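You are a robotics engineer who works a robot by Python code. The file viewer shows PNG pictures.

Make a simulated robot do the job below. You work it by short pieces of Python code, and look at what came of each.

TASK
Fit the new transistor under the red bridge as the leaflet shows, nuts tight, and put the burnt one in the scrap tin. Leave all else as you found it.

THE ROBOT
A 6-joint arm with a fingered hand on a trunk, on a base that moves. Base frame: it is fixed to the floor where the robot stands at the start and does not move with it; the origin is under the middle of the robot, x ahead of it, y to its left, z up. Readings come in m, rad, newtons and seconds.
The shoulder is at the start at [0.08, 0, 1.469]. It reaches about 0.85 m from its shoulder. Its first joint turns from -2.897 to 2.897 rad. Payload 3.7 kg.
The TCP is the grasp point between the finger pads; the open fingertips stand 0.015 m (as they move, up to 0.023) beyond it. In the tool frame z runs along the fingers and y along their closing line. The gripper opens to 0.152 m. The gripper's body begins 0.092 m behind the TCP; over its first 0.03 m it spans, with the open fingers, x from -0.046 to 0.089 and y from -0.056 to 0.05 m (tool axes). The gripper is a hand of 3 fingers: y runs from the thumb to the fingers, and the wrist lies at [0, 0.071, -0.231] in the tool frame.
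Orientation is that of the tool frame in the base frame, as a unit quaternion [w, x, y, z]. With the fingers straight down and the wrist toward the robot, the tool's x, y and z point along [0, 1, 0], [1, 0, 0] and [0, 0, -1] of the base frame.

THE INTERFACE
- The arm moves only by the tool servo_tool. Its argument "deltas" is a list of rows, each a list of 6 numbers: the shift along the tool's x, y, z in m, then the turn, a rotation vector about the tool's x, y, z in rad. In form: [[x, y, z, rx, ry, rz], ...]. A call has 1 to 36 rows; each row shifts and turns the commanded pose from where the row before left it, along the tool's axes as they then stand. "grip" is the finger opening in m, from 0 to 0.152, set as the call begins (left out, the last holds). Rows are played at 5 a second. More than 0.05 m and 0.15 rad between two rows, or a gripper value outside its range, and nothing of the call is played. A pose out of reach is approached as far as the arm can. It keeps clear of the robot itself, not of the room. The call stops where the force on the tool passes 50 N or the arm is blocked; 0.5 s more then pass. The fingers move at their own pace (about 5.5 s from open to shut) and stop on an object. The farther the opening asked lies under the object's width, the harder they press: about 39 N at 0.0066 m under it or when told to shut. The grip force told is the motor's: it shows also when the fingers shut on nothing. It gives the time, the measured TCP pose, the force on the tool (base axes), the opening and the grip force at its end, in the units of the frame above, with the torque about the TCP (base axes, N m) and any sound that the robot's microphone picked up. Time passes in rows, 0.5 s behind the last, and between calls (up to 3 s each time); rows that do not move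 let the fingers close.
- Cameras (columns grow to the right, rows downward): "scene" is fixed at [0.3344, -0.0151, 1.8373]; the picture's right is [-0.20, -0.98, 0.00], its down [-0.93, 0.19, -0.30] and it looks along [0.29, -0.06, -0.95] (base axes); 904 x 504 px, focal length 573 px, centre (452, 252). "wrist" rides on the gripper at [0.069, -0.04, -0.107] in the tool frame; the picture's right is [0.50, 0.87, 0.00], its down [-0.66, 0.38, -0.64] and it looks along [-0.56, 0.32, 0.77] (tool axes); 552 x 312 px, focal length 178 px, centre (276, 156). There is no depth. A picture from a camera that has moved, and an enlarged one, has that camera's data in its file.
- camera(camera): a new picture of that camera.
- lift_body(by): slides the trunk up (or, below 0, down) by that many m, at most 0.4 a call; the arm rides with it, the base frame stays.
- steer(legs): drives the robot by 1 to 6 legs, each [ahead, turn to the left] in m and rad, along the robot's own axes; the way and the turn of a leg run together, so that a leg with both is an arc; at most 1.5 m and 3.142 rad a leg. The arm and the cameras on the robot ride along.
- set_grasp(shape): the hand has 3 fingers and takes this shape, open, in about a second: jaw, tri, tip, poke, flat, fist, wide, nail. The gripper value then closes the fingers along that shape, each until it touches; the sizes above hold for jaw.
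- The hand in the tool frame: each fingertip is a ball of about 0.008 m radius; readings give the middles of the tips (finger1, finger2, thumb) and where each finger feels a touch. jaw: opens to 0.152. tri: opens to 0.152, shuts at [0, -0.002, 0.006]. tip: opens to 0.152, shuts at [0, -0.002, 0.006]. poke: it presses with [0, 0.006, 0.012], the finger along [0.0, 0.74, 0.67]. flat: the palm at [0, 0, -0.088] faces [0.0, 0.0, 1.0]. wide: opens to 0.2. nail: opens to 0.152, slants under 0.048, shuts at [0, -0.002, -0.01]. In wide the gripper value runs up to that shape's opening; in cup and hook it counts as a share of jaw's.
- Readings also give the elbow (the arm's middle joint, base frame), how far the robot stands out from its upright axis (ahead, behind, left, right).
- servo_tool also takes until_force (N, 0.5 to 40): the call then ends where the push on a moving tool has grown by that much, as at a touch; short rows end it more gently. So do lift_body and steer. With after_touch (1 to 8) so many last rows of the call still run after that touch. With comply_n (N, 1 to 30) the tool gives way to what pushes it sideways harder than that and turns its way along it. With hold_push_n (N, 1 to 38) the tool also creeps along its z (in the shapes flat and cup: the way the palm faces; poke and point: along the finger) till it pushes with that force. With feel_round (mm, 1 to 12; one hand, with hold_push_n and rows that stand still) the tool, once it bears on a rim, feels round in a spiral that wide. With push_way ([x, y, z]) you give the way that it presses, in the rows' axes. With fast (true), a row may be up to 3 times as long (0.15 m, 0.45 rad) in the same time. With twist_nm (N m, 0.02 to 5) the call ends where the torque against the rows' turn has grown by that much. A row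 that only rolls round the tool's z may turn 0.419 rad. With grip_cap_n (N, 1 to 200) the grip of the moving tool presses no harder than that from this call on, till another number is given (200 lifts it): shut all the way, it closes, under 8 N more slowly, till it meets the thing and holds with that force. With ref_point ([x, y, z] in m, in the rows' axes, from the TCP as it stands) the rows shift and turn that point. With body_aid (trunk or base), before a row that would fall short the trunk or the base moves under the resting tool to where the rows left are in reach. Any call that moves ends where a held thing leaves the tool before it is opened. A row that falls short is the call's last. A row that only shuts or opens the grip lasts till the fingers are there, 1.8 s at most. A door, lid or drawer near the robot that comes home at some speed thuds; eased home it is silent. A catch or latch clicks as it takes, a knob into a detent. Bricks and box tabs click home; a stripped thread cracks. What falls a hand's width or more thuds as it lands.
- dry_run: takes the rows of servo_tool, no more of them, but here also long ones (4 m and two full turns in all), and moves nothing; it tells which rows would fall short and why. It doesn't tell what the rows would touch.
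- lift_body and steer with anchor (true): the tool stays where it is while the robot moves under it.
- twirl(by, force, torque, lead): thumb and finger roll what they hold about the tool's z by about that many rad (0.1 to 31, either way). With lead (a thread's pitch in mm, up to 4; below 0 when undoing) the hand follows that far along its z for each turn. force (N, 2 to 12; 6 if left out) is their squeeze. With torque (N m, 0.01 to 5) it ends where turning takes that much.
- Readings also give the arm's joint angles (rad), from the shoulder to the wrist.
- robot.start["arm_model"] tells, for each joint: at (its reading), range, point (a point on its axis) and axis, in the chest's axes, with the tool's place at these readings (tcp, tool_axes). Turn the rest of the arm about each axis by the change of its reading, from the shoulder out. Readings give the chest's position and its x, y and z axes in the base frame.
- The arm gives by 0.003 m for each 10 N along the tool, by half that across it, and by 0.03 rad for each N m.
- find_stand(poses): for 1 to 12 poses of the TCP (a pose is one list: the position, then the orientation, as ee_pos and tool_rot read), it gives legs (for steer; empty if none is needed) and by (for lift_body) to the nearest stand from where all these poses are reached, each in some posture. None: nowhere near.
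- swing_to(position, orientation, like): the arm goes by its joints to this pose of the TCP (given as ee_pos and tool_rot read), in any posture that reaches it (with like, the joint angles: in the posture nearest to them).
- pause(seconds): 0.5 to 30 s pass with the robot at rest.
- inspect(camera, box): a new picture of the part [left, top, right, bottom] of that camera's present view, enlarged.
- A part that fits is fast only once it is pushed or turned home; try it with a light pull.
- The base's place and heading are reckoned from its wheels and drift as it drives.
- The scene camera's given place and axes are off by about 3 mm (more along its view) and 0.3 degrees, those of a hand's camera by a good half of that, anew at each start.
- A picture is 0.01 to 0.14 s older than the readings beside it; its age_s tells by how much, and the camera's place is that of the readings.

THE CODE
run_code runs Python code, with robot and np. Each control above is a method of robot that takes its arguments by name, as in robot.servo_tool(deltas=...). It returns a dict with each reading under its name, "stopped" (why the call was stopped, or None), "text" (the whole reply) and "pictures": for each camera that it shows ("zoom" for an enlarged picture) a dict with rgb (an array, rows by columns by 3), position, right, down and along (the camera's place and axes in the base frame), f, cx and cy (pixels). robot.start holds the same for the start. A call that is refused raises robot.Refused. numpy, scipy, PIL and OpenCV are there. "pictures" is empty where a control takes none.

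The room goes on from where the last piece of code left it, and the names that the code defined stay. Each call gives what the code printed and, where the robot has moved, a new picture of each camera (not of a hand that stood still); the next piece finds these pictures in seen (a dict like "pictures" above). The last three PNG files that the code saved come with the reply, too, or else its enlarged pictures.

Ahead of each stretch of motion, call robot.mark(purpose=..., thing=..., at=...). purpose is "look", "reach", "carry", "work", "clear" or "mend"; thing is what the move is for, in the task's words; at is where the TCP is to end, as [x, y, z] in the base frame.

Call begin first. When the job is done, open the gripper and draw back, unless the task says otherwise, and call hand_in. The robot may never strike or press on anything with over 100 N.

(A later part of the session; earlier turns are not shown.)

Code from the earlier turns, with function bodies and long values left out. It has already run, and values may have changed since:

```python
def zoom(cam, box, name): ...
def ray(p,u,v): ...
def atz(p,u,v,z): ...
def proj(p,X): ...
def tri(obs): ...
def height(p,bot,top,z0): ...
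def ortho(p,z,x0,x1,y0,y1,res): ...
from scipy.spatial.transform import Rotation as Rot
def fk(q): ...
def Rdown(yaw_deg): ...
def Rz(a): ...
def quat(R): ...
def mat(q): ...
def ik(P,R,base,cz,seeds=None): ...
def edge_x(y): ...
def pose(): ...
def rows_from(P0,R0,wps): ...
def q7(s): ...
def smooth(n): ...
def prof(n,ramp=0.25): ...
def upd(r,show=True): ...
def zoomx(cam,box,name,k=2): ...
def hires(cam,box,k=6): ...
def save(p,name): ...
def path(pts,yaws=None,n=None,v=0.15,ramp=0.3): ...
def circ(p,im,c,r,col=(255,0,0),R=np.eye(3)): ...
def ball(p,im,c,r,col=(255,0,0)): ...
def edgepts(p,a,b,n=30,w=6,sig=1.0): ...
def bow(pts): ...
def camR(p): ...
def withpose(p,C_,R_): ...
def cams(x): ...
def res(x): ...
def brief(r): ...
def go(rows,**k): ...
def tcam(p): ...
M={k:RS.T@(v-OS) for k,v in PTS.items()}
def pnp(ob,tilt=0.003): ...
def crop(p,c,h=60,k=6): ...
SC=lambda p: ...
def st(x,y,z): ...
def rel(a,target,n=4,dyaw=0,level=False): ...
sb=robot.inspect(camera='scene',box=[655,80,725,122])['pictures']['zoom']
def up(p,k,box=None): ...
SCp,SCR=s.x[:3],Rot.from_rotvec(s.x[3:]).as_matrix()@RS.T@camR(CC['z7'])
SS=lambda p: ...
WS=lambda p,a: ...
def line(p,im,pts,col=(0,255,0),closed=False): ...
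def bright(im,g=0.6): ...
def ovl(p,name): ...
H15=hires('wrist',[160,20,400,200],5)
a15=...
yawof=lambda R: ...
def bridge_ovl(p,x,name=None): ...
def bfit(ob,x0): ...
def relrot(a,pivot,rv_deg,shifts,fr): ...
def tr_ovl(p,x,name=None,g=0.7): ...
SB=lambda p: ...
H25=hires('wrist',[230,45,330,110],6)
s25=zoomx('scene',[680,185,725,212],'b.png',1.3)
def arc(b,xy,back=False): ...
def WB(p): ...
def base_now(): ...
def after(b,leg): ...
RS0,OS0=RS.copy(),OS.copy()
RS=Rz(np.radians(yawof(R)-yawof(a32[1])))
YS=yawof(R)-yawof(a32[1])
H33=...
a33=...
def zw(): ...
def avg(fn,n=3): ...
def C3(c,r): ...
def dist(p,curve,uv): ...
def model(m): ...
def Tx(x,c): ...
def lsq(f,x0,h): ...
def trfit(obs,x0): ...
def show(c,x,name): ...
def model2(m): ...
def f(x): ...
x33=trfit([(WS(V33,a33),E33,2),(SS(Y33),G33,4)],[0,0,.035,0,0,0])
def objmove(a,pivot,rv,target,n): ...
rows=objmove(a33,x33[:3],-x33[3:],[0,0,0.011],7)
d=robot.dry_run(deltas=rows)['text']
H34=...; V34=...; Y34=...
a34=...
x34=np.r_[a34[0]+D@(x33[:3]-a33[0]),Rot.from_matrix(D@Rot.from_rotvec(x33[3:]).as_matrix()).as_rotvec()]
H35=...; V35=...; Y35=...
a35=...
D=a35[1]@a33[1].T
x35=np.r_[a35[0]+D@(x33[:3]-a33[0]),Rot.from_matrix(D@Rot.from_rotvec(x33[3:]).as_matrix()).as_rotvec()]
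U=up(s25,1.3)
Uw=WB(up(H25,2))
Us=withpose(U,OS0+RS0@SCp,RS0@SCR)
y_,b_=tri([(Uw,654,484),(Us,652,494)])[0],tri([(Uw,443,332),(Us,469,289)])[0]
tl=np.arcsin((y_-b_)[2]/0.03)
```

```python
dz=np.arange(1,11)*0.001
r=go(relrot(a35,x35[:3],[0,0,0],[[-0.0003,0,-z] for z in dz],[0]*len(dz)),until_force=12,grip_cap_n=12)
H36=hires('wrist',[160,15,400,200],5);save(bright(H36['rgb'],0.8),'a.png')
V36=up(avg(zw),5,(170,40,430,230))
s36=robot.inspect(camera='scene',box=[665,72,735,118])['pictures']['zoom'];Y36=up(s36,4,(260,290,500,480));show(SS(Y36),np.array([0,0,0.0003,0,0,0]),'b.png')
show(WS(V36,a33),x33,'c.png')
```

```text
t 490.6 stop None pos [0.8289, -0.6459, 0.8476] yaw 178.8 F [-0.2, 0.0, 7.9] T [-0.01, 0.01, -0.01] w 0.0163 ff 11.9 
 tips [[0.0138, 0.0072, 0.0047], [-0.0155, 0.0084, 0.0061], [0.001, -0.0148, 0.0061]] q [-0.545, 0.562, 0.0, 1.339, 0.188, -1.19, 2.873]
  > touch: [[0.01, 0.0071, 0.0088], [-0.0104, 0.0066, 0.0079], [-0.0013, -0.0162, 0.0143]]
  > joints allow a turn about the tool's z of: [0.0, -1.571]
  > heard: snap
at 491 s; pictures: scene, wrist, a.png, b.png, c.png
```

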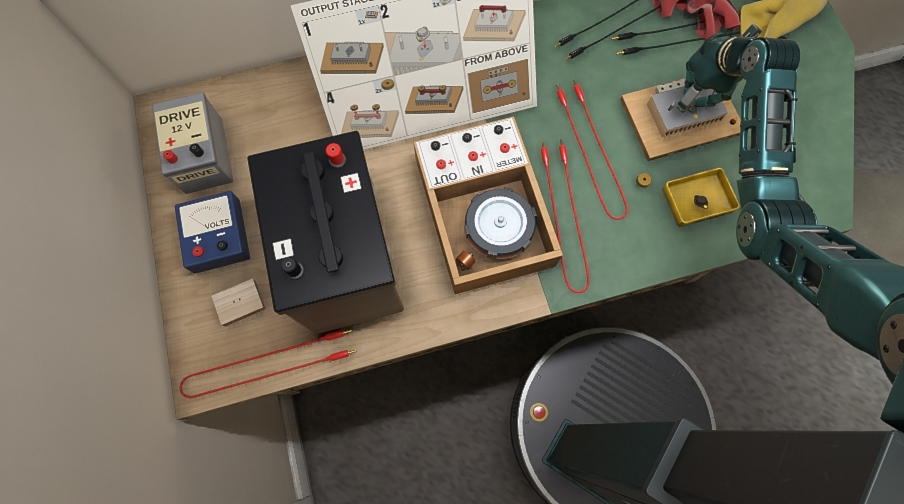

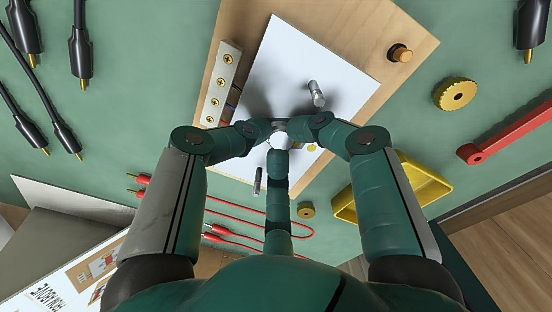

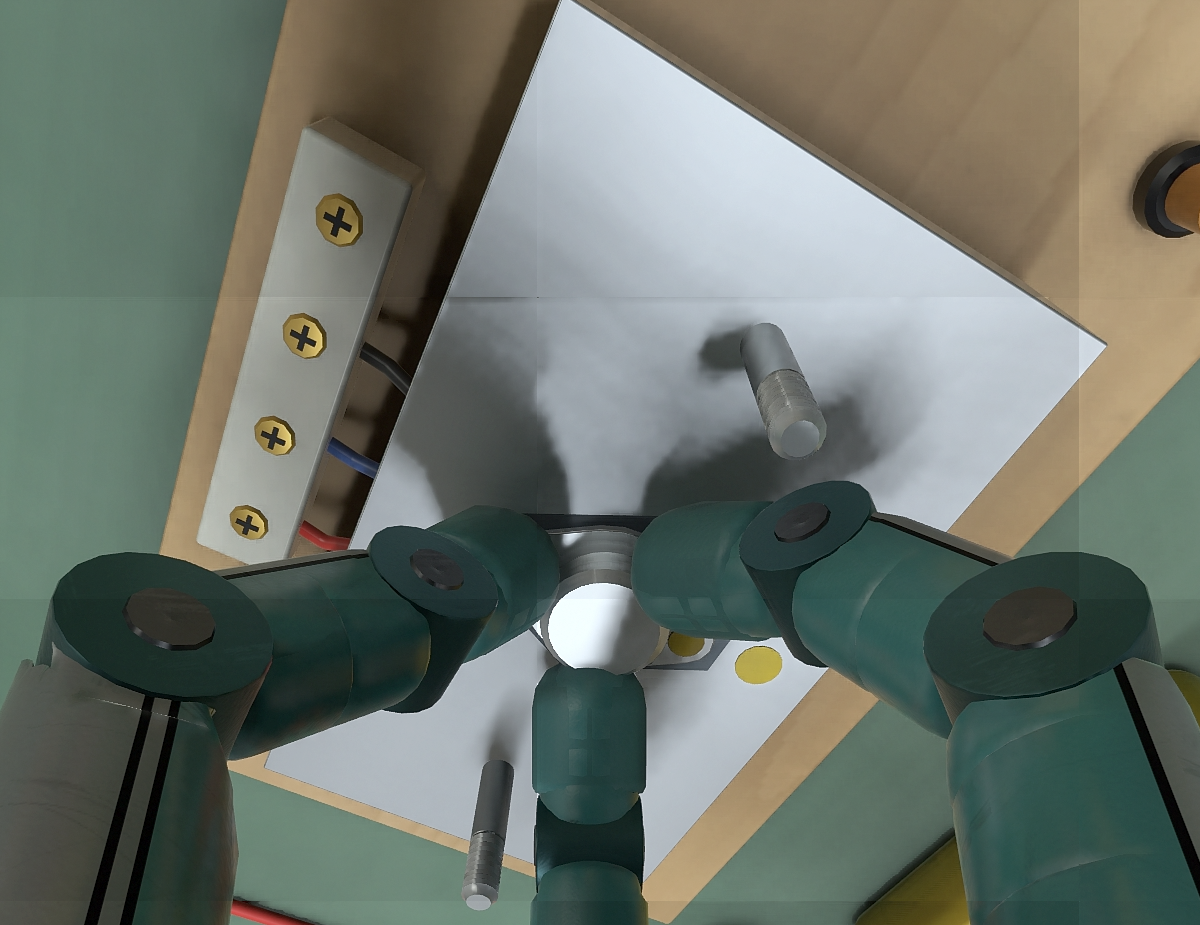

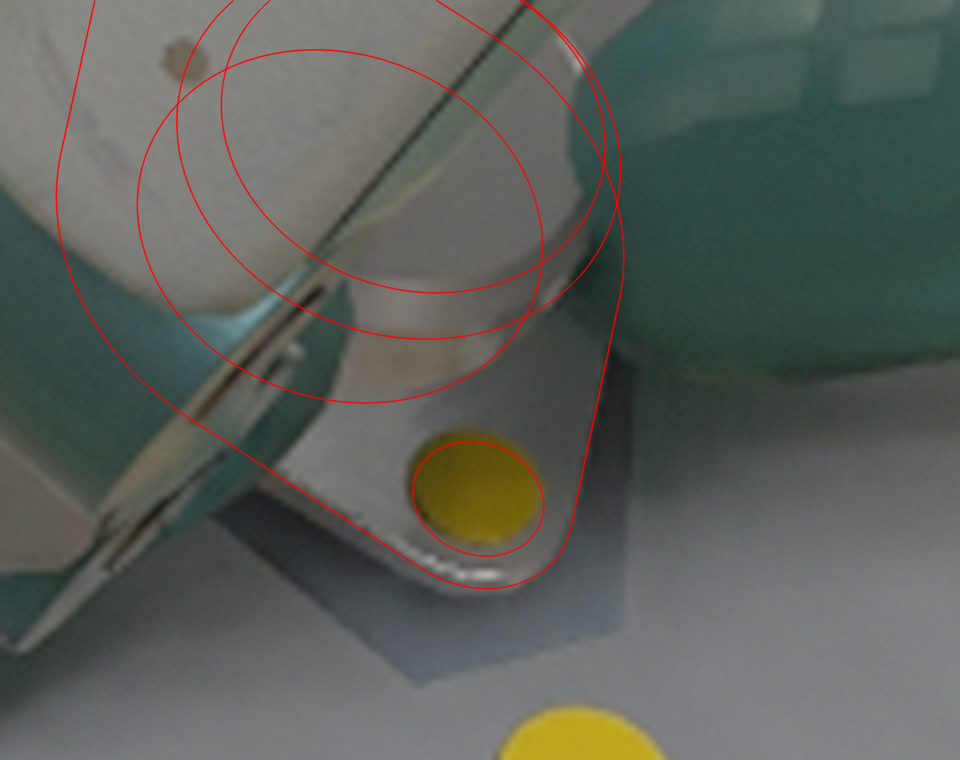

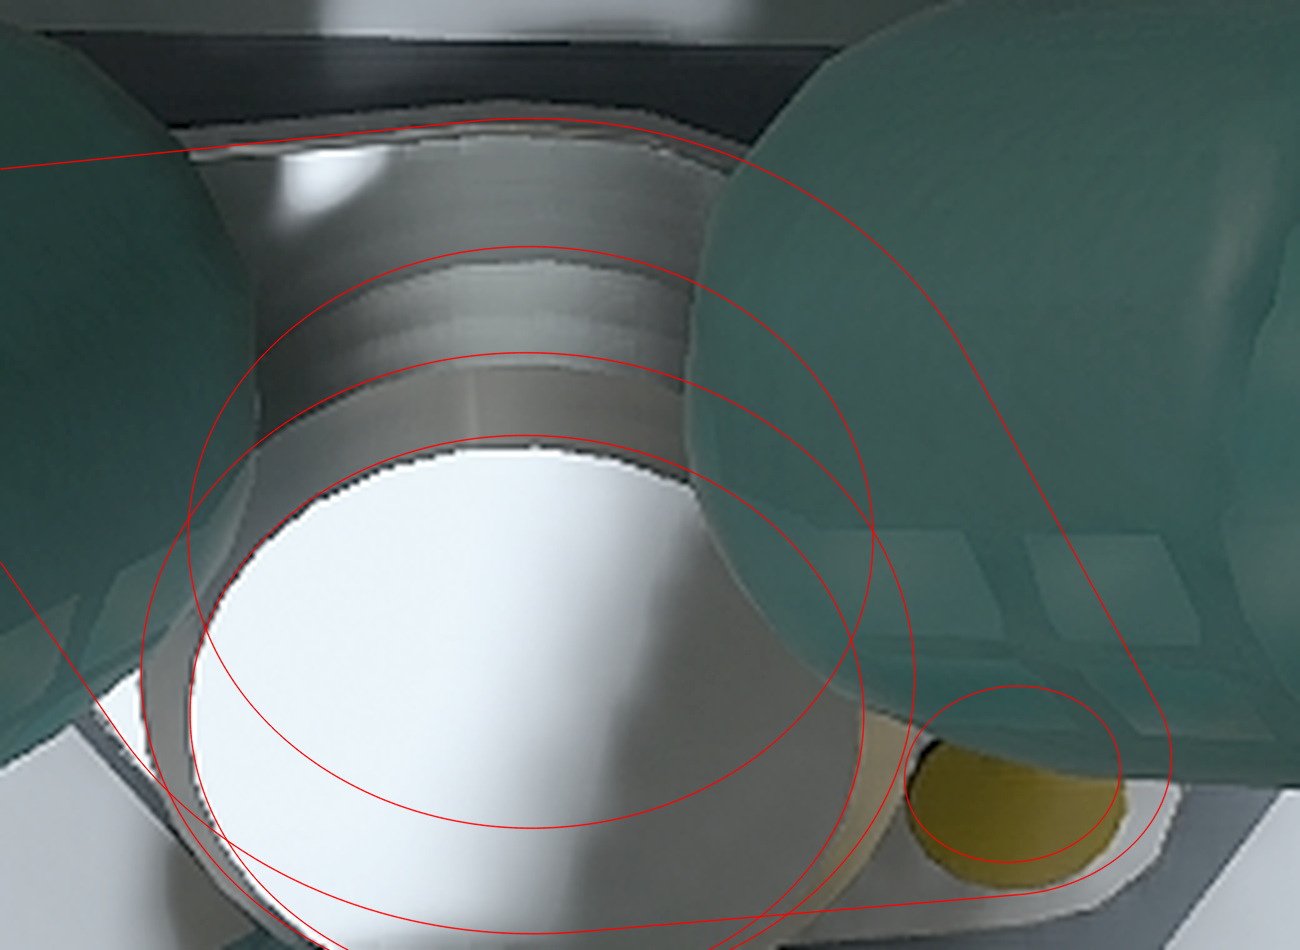

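```python
a36=pnp([(H36,'sBR',(563,-1)),(H36,'sFR',(1108,346)),(H36,'sFL',(264,768)),(H36,'studL',(478.5,902.5)),(H36,'studR',(801,438)),(H36,'dot',(759,665))],tilt=0.004)
print(tri([(WS(V36,a36),1016,799),(SS(Y36),474,486)]))
P,R=pose();print(P-RS@a36[0],yawof(R)-yawof(a36[1]))
r=go(relrot(a36,[0,0,0],[0,0,0],[[0,0,z] for z in (0.002,0.004,0.0052,0.0052,0.0052,0.0052,0.0052)],[0]*7))
s37=robot.inspect(camera='scene',box=[665,72,735,118])['pictures']['zoom'];Y37=up(s37,4,(260,290,500,480));show(SS(Y37),np.array([0,0,0.0003,0,0,0]),'b.png')
```

```text
tcp in stage mm [-4.9134 -2.6751 19.2352] yaw 188.32 z axis [-0.1824  0.0352 -0.9826] res [ 42.5 -53.  -80.4  38.9 245.8  67.8 -83.1 -36.3   2.4  39.7 -88.4 -29.2  12.9  54.7]
(array([-0.0207, -0.0014,  0.0081]), [0.006069680134925804, 0.006069680134925734])
[ 0.8337 -0.643   0.8284] -9.534790909554658
t 492.5 stop None pos [0.8286, -0.6458, 0.8478] yaw 179.0 F [5.7, -0.4, -1.3] T [-0.04, -0.13, 0.02] w 0.0164 ff 11.8 
 tips [[0.0142, 0.0076, 0.0066], [-0.0134, 0.0079, 0.0062], [0.001, -0.0148, 0.0061]] q [-0.545, 0.557, 0.0, 1.353, 0.188, -1.199, 2.875]
  > mean force: [4.69, -0.99, -1.42]
  > touch: [[0.009, 0.0069, 0.0056], [-0.0094, 0.0063, 0.006], [-0.0003, -0.0166, 0.0159]]
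  > joints allow a turn about the tool's z of: [0.0, -1.745]
at 492 s; pictures: scene, wrist, b.png
```

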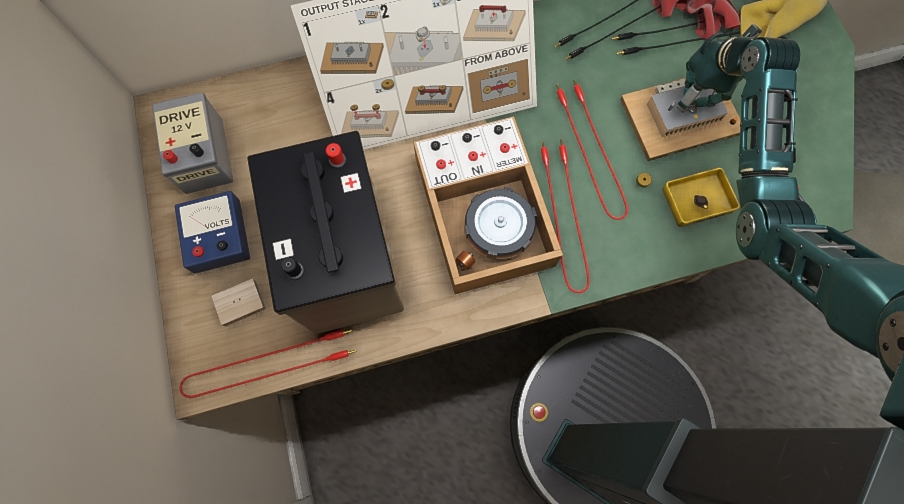

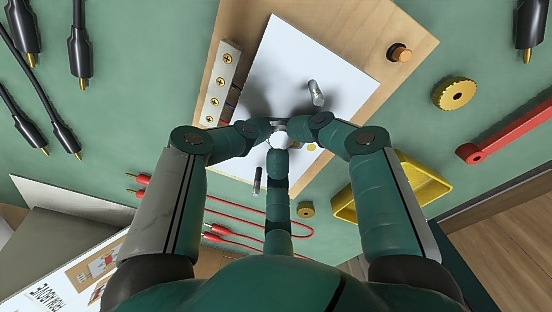

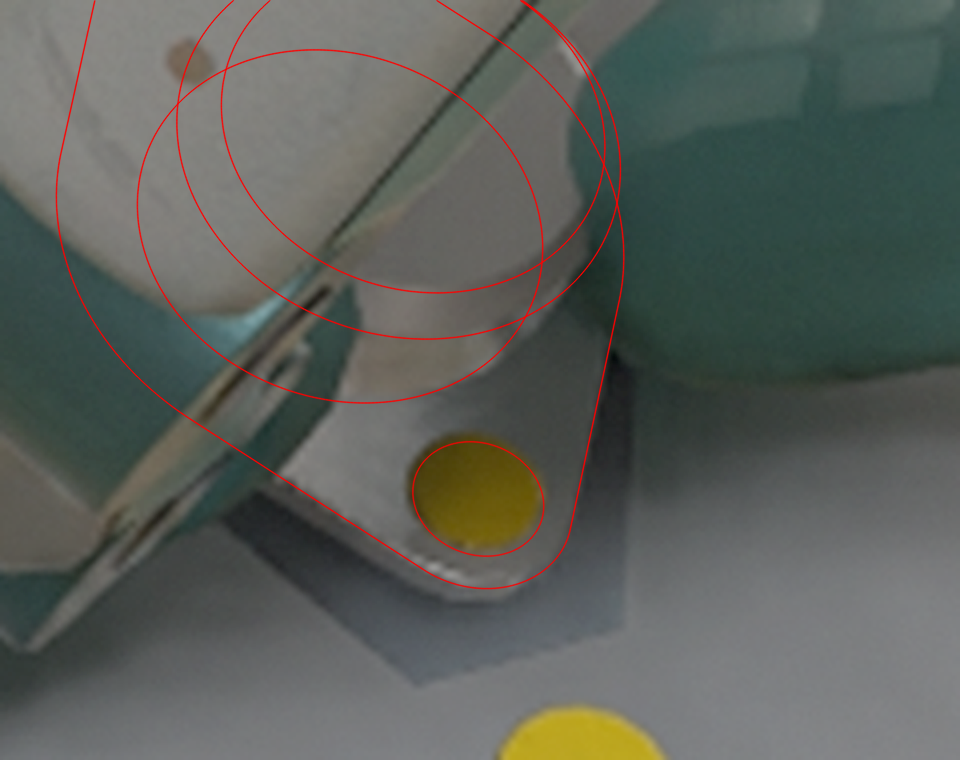

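```python
a36=pnp([(H36,'sBR',(563,-1)),(H36,'sFR',(1108,346)),(H36,'sBL',(264,768)),(H36,'studL',(478.5,902.5)),(H36,'studR',(801,438)),(H36,'dot',(759,665))],tilt=0.004)
print(tri([(WS(V36,a36),1016,799),(SS(Y36),474,486)]))
est=[(Hh['tcp'][0]-RS@a[0],yawof(Hh['tcp'][1])-yawof(a[1])) for Hh,a in ((H33,a33),(H34,a34),(H35,a35),(H36,a36))];print(est)
OS=np.mean([e[0] for e in est],0);YS=np.mean([e[1] for e in est]+[YS]);RS=Rz(np.radians(YS));print(OS,YS)
Hb=hires('wrist',[440,80,552,175],6);save(Hb,'c.png')
robot.mark(purpose='clear',thing='new transistor',at=[*map(float,st(0,0,0.06))])
r=go([[0,-0.001,0,0,0,0]],grip=0.03)
T=st(-0.2156-0.006,-0.0992-0.007,-0.0335)
robot.mark(purpose='reach',thing='red bridge',at=[*map(float,T)])
P,R=pose()
if r['width']>0.025:
    r=go(path([P+[0,0,0.045],P+[0,0,0.075],T+[0.03,0.01,0.12],T+[0,0,0.07],T+[0,0,0.026]],180+YS,v=0.14),grip=0.036)
H38=hires('wrist',[160,20,400,200],5);save(H38,'a.png')
s38=robot.inspect(camera='scene',box=[660,80,720,122])['pictures']['zoom'];show(SS(up(s38,3,(300,140,620,470))),np.array([0,0,0.0003,0,0,0]),'b.png')
```

```text
tcp in stage mm [ 2.9474  0.1898 16.8063] yaw 176.86 z axis [ 0.0397 -0.0028 -0.9992] res [ 0.3 -1.7 -1.   0.8  1.3  0.5  0.7 -0.  -0.4  0.3 -0.4  0.7 -0.3 -0. ]
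(array([-0.0145,  0.0001,  0.0027]), [1.4146520041339543e-05, 1.414652004135582e-05])
[(array([ 0.8264, -0.6467,  0.8296]), np.float64(1.7708597296825985)), (array([ 0.8252, -0.6463,  0.8304]), np.float64(2.1207759748724584)), (array([ 0.8258, -0.6475,  0.8309]), np.float64(2.0689806124236156)), (array([ 0.826 , -0.6462,  0.8308]), np.float64(1.9266539523903532))]
[ 0.8258 -0.6467  0.8304] 2.0031967598598728
t 494.1 stop None pos [0.8275, -0.6456, 0.8488] yaw 179.0 F [0.2, -0.8, -0.2] T [-0.01, 0.02, -0.02] w 0.029 ff 0.0 
 tips [[0.0203, 0.0118, 0.0058], [-0.0203, 0.0121, 0.0061], [0.0009, -0.0226, 0.006]] q [-0.545, 0.559, 0.0, 1.353, 0.188, -1.203, 2.875]
  > joints allow a turn about the tool's z of: [0.0, -1.745]
t 497.7 stop None pos [0.6078, -0.7602, 0.8221] yaw 181.9 F [0.3, 0.5, -0.3] T [-0.03, 0.03, -0.04] w 0.0347 ff 0.0 
 tips [[0.0225, 0.0131, 0.0057], [-0.0217, 0.0135, 0.0068], [0.0004, -0.0256, 0.0059]] q [-0.023, 0.182, 0.0, 1.866, 0.497, -1.539, 2.416]
  > joints allow a turn about the tool's z of: [0.524, -0.873]
at 498 s; pictures: scene, wrist, c.png, a.png, b.png
```

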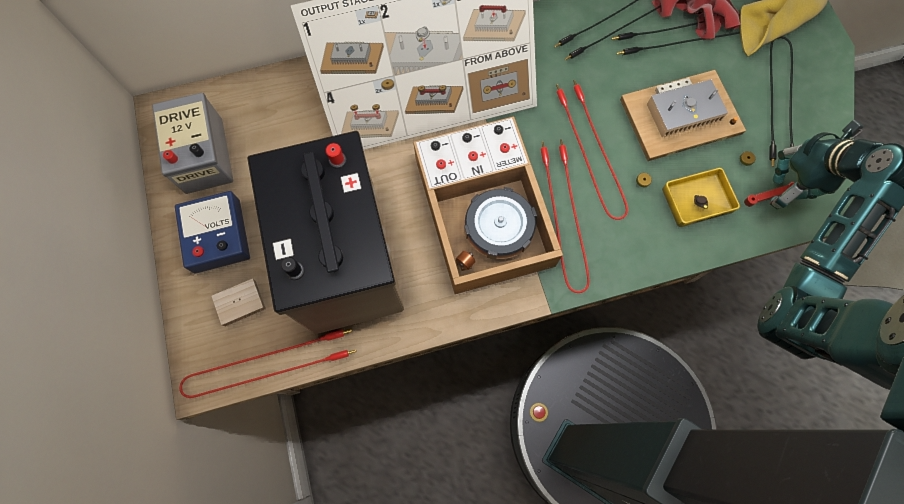

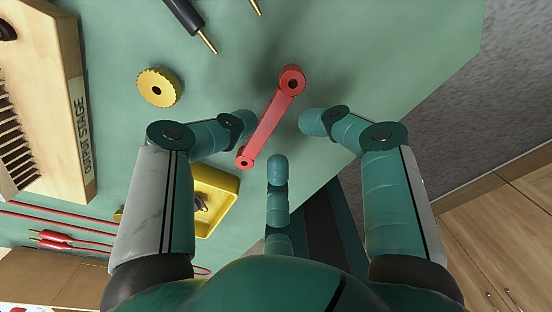

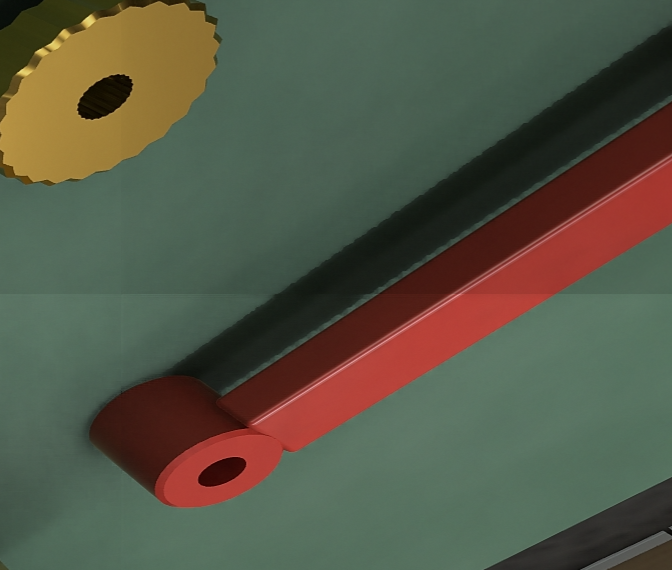

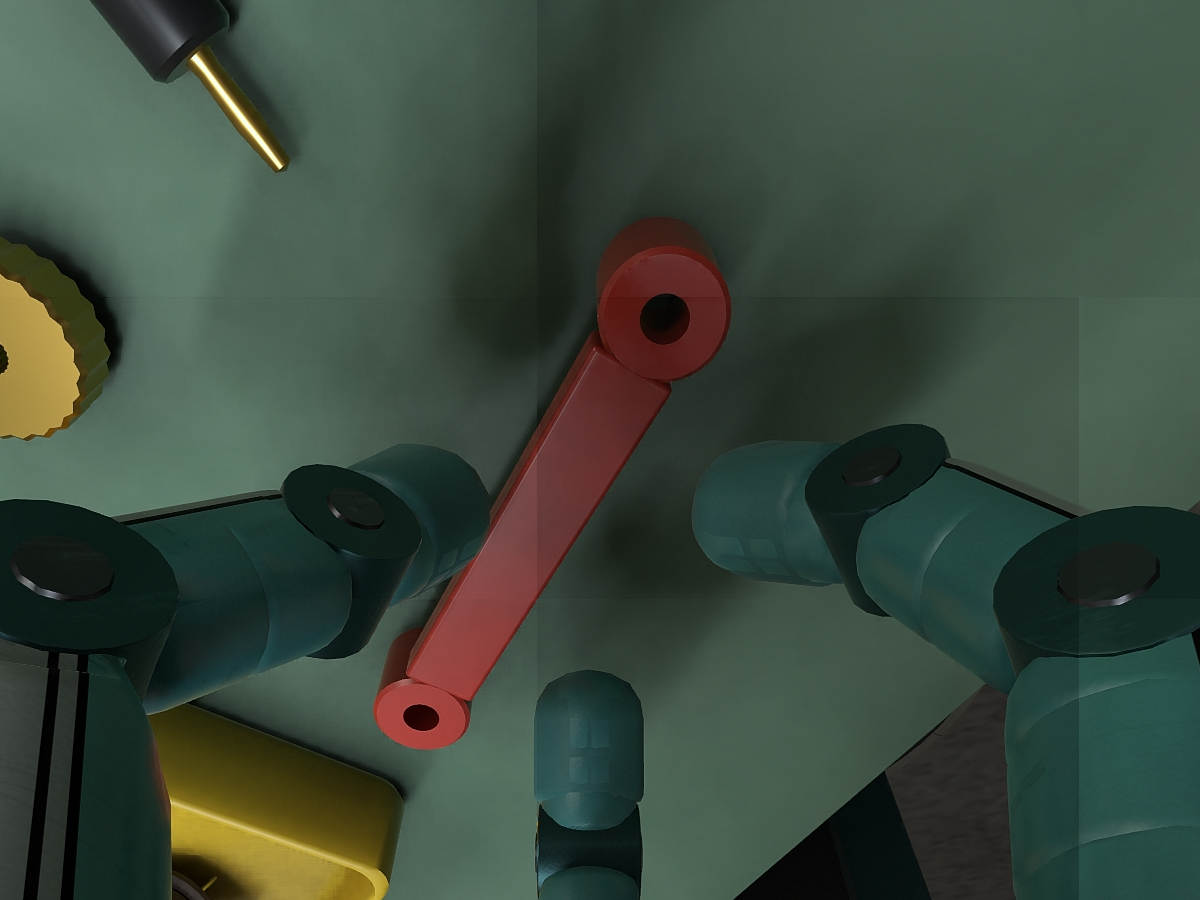

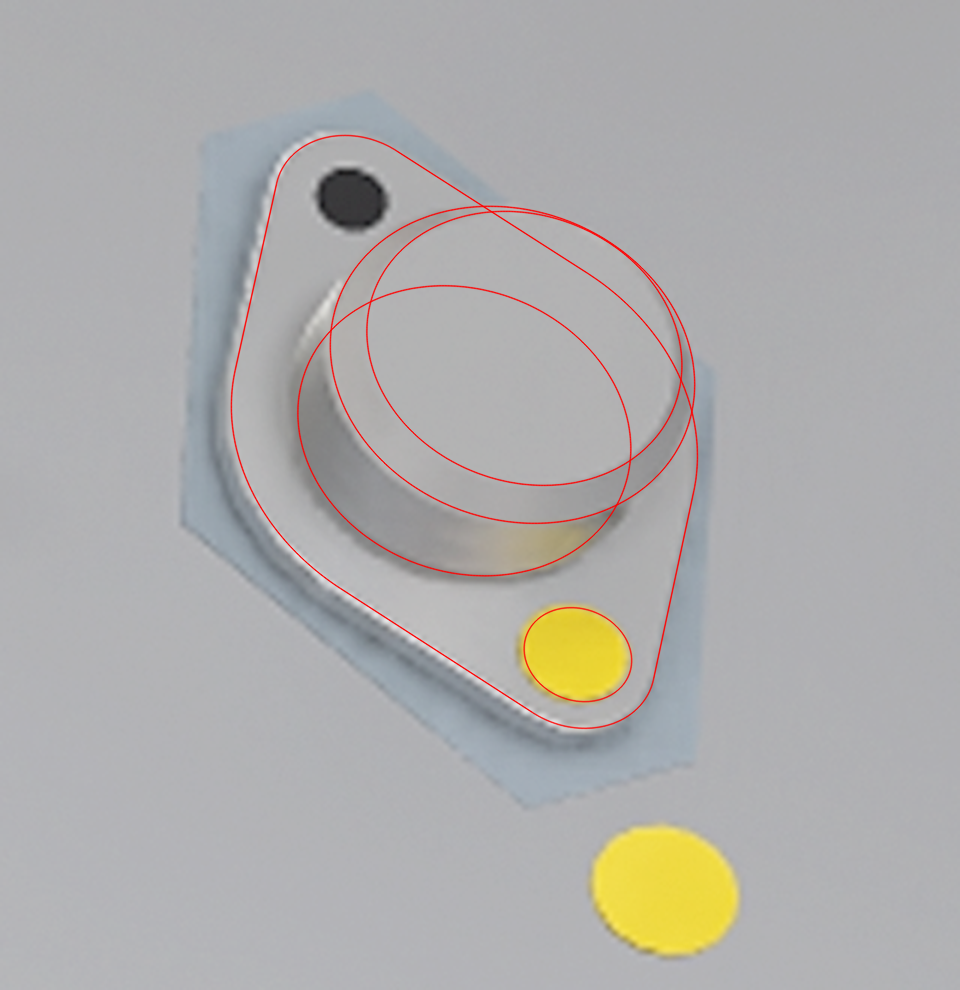

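```python
M.update(pL=[0,.0443,.0175],pR=[0,-.0443,.0175])
a38=pnp([(H38,'pL',(421,717.5)),(H38,'pR',(664.7,319))],tilt=0.002);print(pose()[0][2]-a38[0][2])
G2=np.array([-0.0063,-0.008,0.019])
if np.abs(a38[0][:2]-G2[:2]).max()<0.004 and abs(pose()[0][2]-a38[0][2]-0.7795)<0.002:
    r=go(rel(a38,G2,6,dyaw=180-yawof(a38[1]),level=True),until_force=3)
    if r['stopped'] is None: r=go([[0]*6]*2,grip=0.0,grip_cap_n=6)
H39=hires('wrist',[160,20,400,200],5);save(H39,'a.png')
```

```text
tcp in stage mm [-7.9484 -8.0546 43.374 ] yaw 179.63 z axis [-0.0015 -0.0042 -1.    ] res [0. 0. 0. 0. 0. 0.]
0.7787259603980811
t 499.3 stop None pos [0.6106, -0.7609, 0.7967] yaw 182.3 F [-0.2, 0.3, 0.0] T [-0.03, -0.03, -0.02] w 0.0347 ff 0.1 
 tips [[0.0225, 0.0131, 0.0057], [-0.0217, 0.0135, 0.0068], [0.0004, -0.0256, 0.0059]] q [-0.023, 0.169, 0.0, 1.785, 0.51, -1.466, 2.372]
  > joints allow a turn about the tool's z of: [0.524, -0.873]
t 501.2 stop None pos [0.6105, -0.7608, 0.7968] yaw 182.4 F [0.3, 0.0, 0.3] T [0.03, -0.02, -0.02] w 0.0159 ff 6.5 
 tips [[0.0117, 0.0066, 0.0059], [-0.0113, 0.0074, 0.0045], [0.0002, -0.0195, 0.0065]] q [-0.021, 0.169, 0.0, 1.787, 0.51, -1.466, 2.372]
  > mean force: [-0.14, 0.0, 0.09]
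  > touch: [[0.0108, 0.0006, 0.0059], [-0.0111, -0.0002, 0.0069], [0.0004, -0.0143, 0.0065]]
  > joints allow a turn about the tool's z of: [0.524, -0.873]
at 501 s; pictures: scene, wrist, a.png
```

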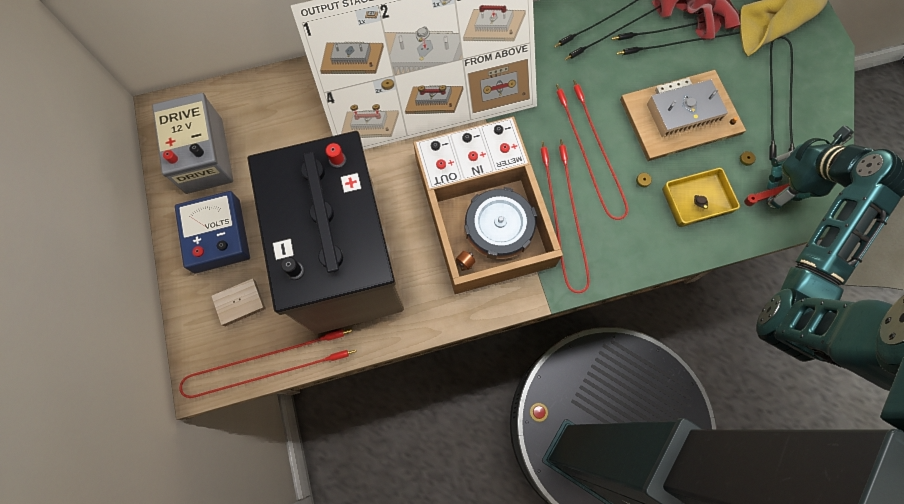

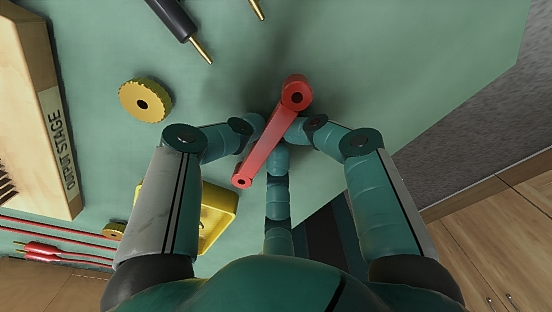

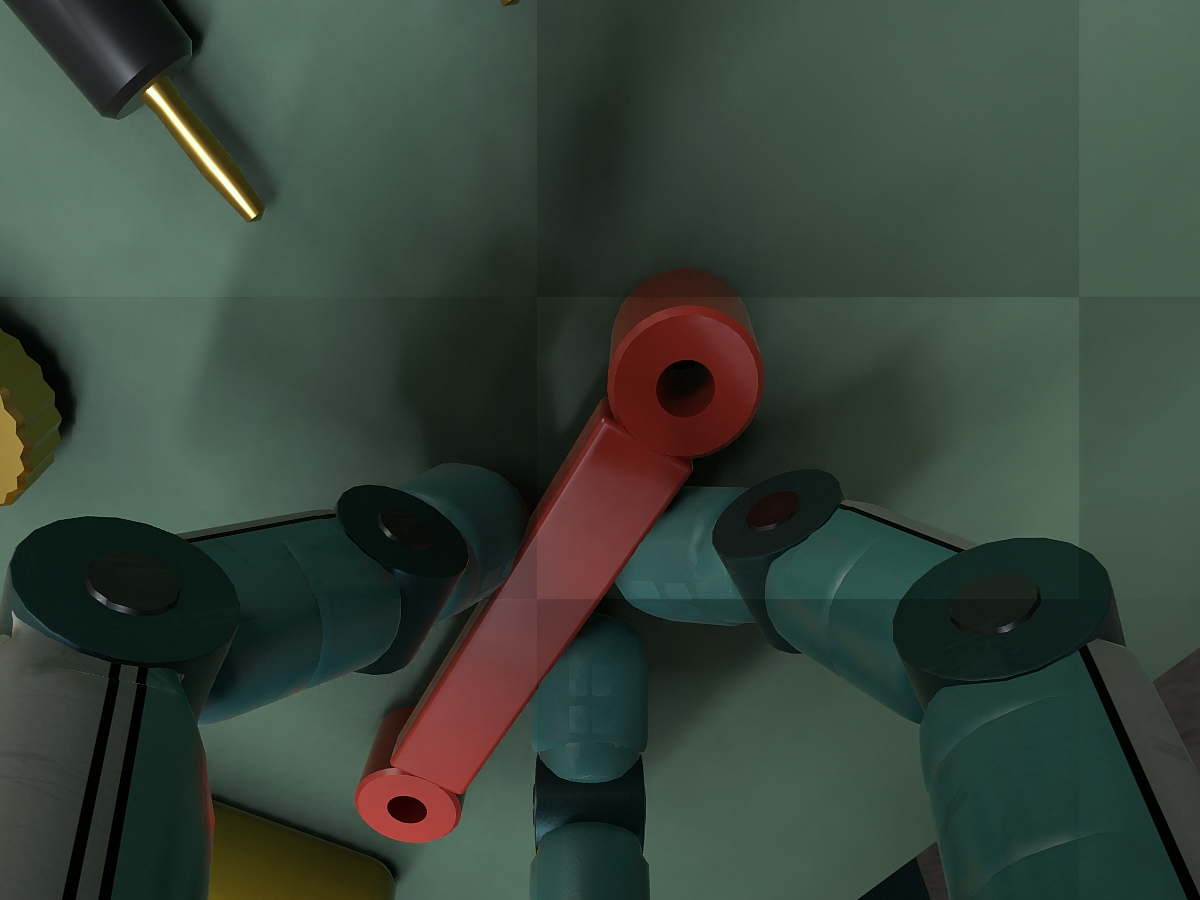

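```python
a39=pnp([(H39,'pL',(407,809.5)),(H39,'pR',(685.5,388))],tilt=0.002)
T=st(*a39[0])
robot.mark(purpose='carry',thing='red bridge',at=[*map(float,T)])
P,R=pose()
r=go(path([P+[0,0,0.07],P+[0.01,0.005,0.125],T+[-0.06,-0.03,0.085],T+[0,0,0.075],T+[0,0,0.041]],yawof(a39[1])+YS,v=0.12))
H40=hires('wrist',[160,10,400,195],5);save(H40,'a.png')
s40=zoomx('scene',[655,68,740,120],'b.png',1.5)
```

```text
tcp in stage mm [-7.3164 -7.8744 18.7097] yaw 179.59 z axis [ 0.003   0.0056 -1.    ] res [ 0. -0.  0. -0. -0.  0.]
t 505.5 stop None pos [0.8189, -0.6553, 0.8904] yaw 181.5 F [0.0, -0.2, -0.5] T [0.02, -0.03, 0.01] w 0.015 ff 6.3 
 tips [[0.0101, 0.0072, 0.0059], [-0.0107, 0.007, 0.0062], [0.0001, -0.0193, 0.0073]] q [-0.518, 0.604, 0.0, 1.445, 0.218, -1.382, 2.841]
  > touch: [[0.0109, 0.0002, 0.0065], [-0.0112, 0.0003, 0.0061], [0.0, -0.014, 0.0071]]
  > joints allow a turn about the tool's z of: [0.175, -1.92]
at 506 s; pictures: scene, wrist, a.png, b.png
```

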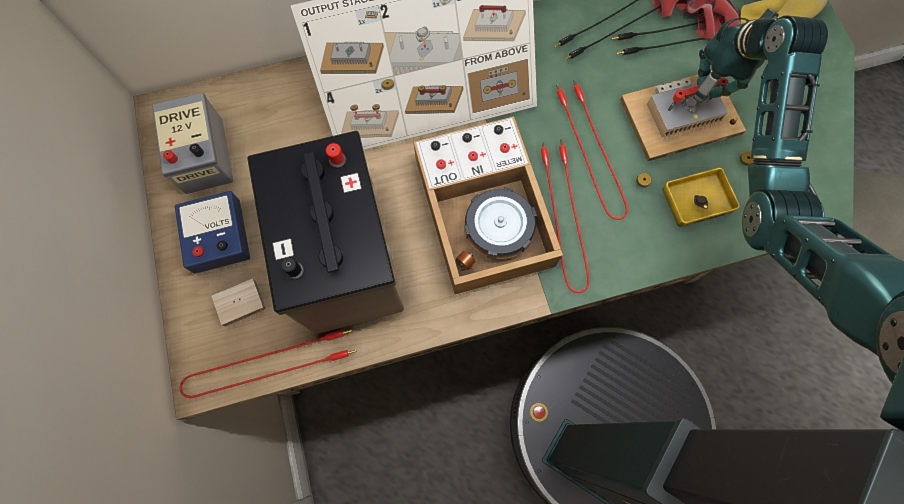

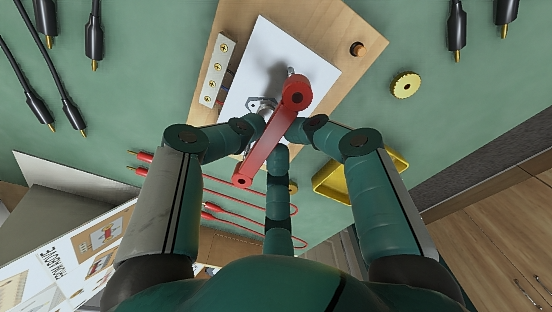

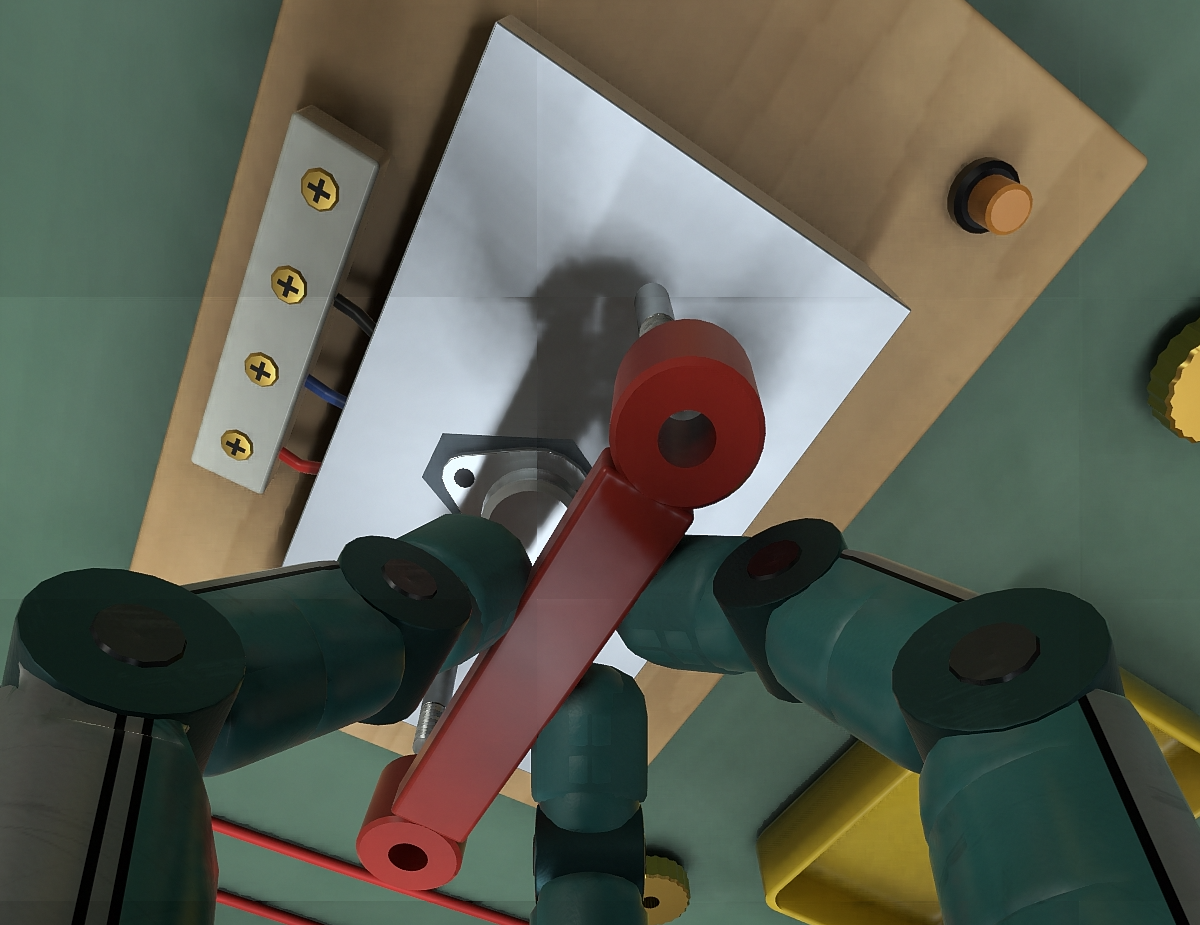

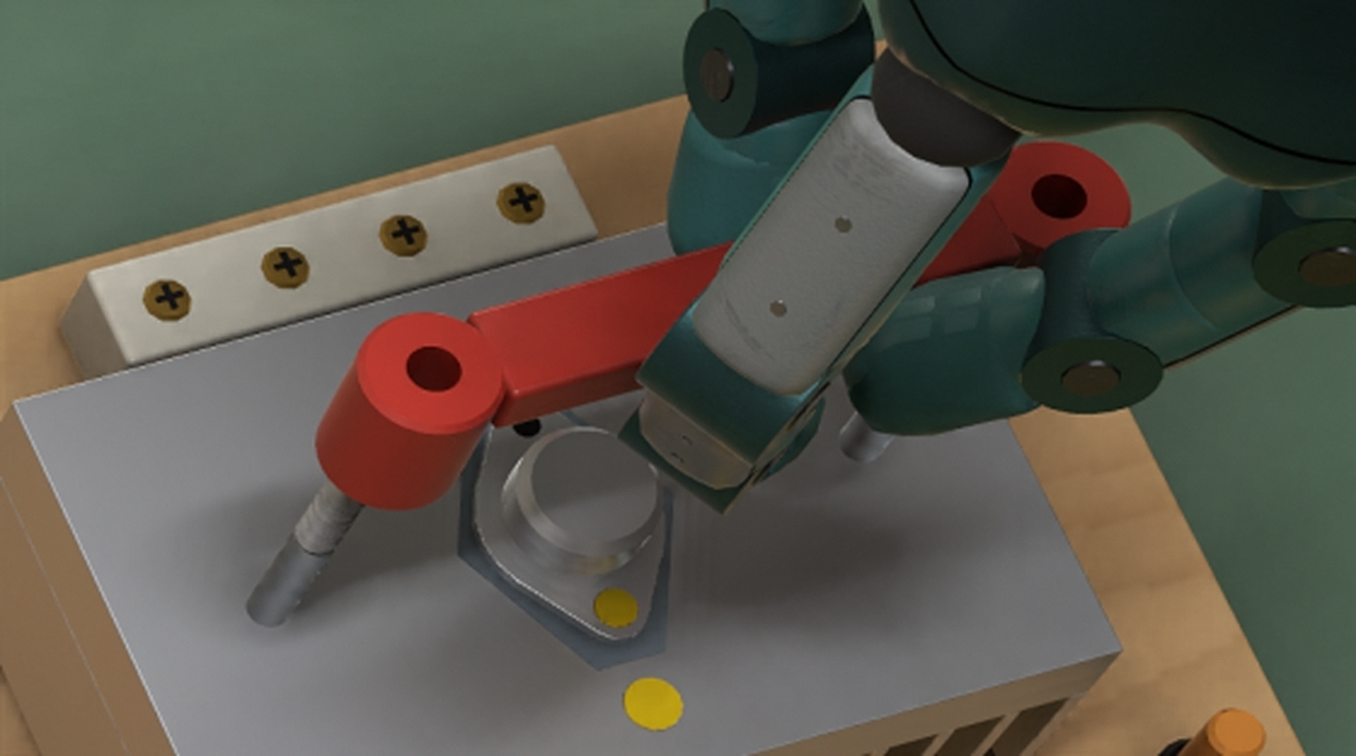

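```python
a40=pnp([(H40,'sBR',(497,22)),(H40,'sFR',(911,311)),(H40,'mBR',(443,433)),(H40,'mBL',(422,476))],tilt=0.004)
w_=WS(H15,a15);s_=SS(up(sb,1.6))
xs=bfit([(w_,'c',-.0443,.0175,(689,342)),(w_,'c',.0443,.0175,(436,729)),(s_,'c',.0443,.0175,(391,480)),(s_,'c',-.0443,.0175,(1186,259)),(w_,'e',-.0443,0,(682,240)),(w_,'e',.0443,0,(432,641)),(s_,'e',.0443,0,(338,650)),(s_,'e',.0443,0,(237,562))],np.zeros(6))
w_=WS(H40,a40);s_=SS(up(s40,1.5))
xb=bfit([(w_,'c',-.0443,.0175,(687.5,439)),(w_,'c',.0443,.0175,(407.7,857.5)),(s_,'c',.0443,.0175,(434,369)),(s_,'c',-.0443,.0175,(1058.5,196.5)),(w_,'e',-.0443,0,(688,319)),(w_,'e',.0443,0,(412,755)),(s_,'e',.0443,0,(397,509)),(s_,'e',.0443,0,(316,441))],np.array([0,0,0.04,0,0,0]))
bridge_ovl(w_,xb,'a.png');bridge_ovl(s_,xb,'b.png');
```

```text
tcp in stage mm [-7.8571 -7.8196 60.6635] yaw 179.58 z axis [ 0.0019  0.0021 -1.    ] res [ 0.1 -0.3 -0.3  0.  -0.  -0.1  0.2  0.4  0.2 -0.1]
bridge mm [-0.0036  0.0186  0.4271] deg [-0.0758 -0.4148  0.1187] [-0.   0.6  0.5  0.5 -0.5 -0.1 -0.7  0.1  0.1  1.1 -0.2 -1.2]
bridge mm [-0.7834  0.0248 41.8047] deg [-0.4543  3.2541 -0.1422] [-1.  -0.2 -0.7  0.5 -0.2  0.4  1.2  0.6  0.2  0.1  0.1 -0. ]
at 506 s; pictures: a.png, b.png
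```

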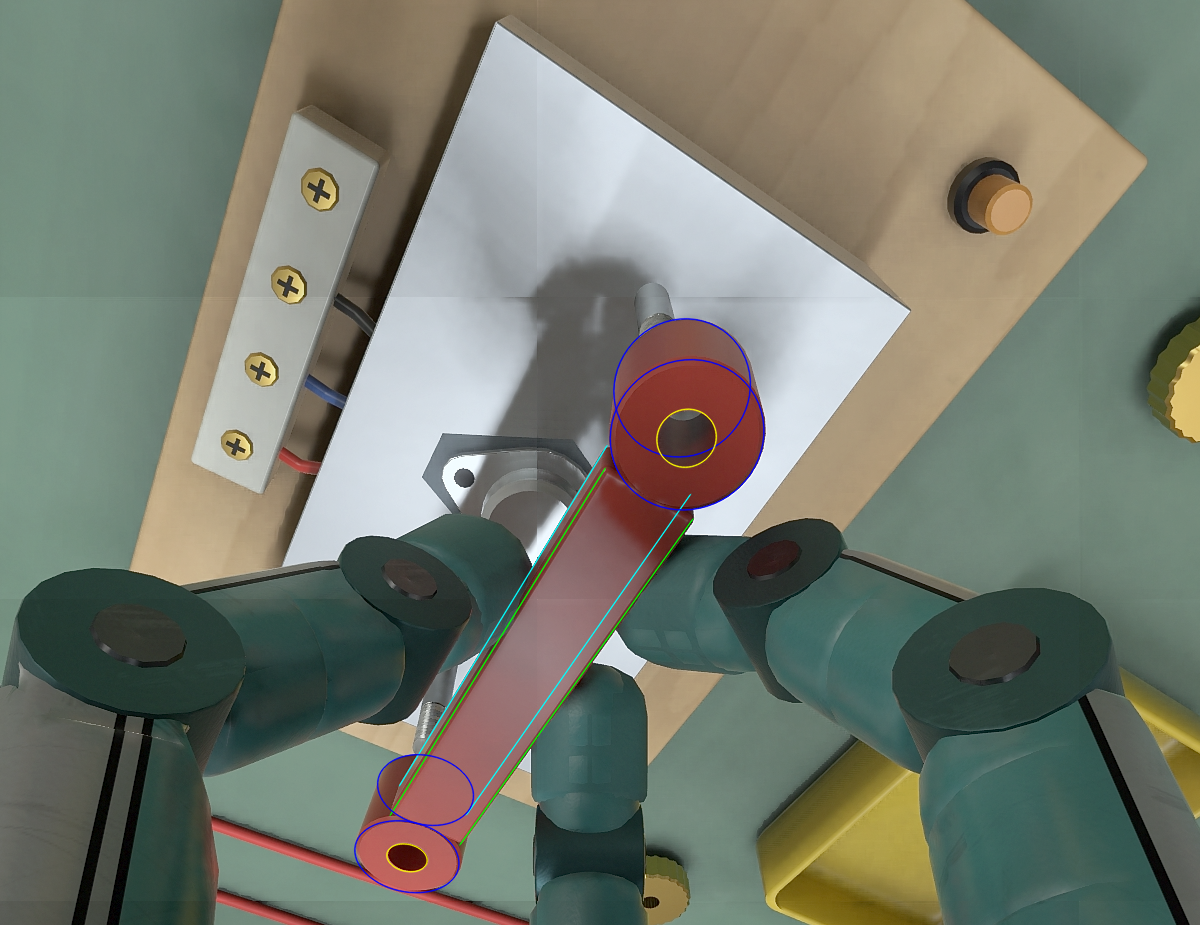

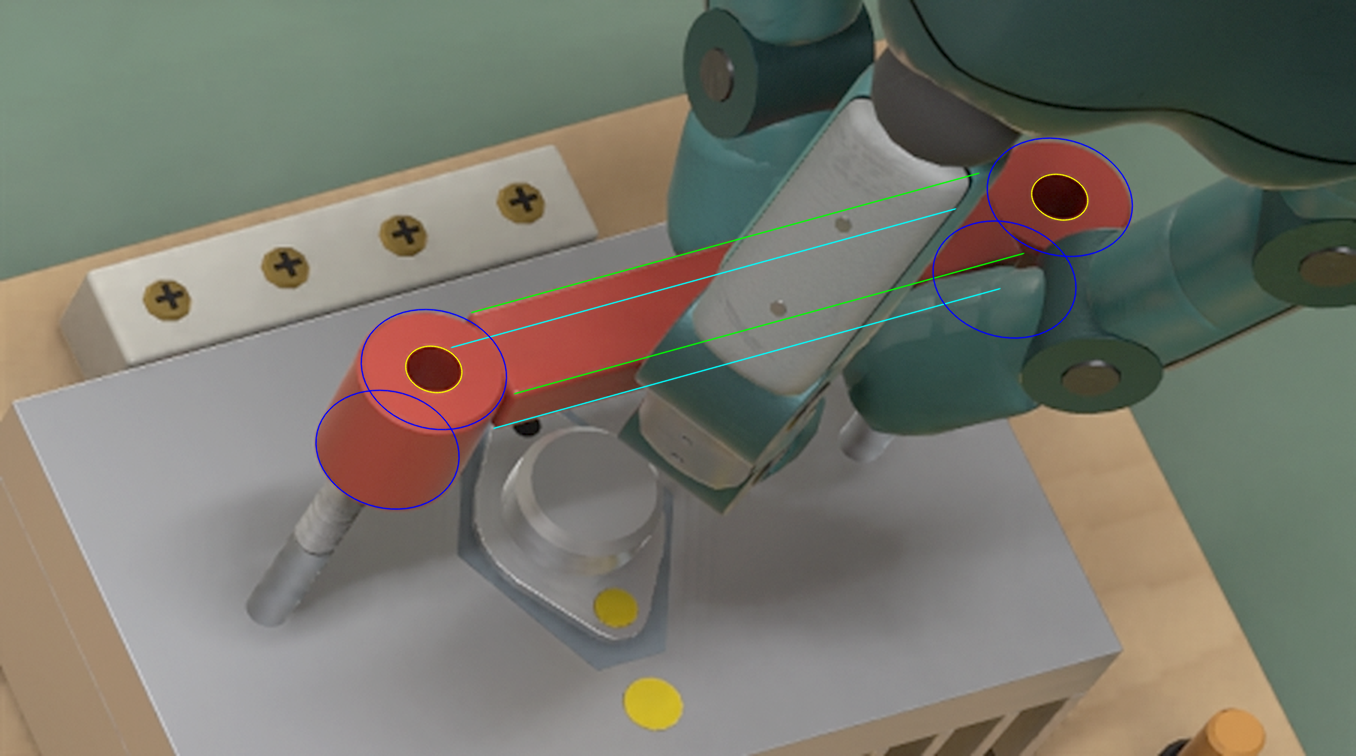

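```python
e=xb-xs;piv=xb[:3]+[0,0,0.014]
zz=[0.040,0.038,0.036,0.034,0.032,0.030,0.027,0.023,0.019,0.015,0.011,0.007,0.004,0.002,0.0005]
fr=[0.3,0.7,1]+[1]*12
rows=relrot(a40,piv,-np.degrees(e[3:]),[[-e[0]*k,-e[1]*k,z-e[2]] for z,k in zip(zz,fr)],fr)
d=robot.dry_run(deltas=rows)['text'];print(d)
if d.startswith('every'): r=go(rows,until_force=3)
H41=hires('wrist',[160,15,400,200],5);save(H41,'a.png')
s41=zoomx('scene',[655,72,740,124],'b.png',1.5)
```

```text
every row is in reach
fingertips at the last pose, as now bent (base frame): [[0.813, -0.667, 0.843], [0.812, -0.645, 0.843], [0.838, -0.655, 0.844]]
t 508.8 stop stopped in row 14: the force on the tool changed by as much as was asked; the commanded pose now lies on the row's line, as far along as the tool got pos [0.8193, -0.6558, 0.8566] yaw 181.9 F [-0.3, -0.2, 0.2] T [-0.01, 0.03, 0.02] w 0.0152 ff 6.5 
 tips [[0.0113, 0.0056, 0.0052], [-0.0111, 0.006, 0.0052], [-0.0002, -0.0203, 0.0074]] q [-0.506, 0.531, 0.0, 1.424, 0.262, -1.236, 2.794]
  > touch: [[0.0112, 0.0, 0.0057], [-0.0107, -0.0007, 0.0067], [0.0002, -0.0138, 0.0073]]
  > joints allow a turn about the tool's z of: [0.175, -1.92]
  > stopped in row 14: the force on the tool changed by as much as was asked; the commanded pose now lies on the row's line, as far along as the tool got
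at 509 s; pictures: scene, wrist, a.png, b.png
```

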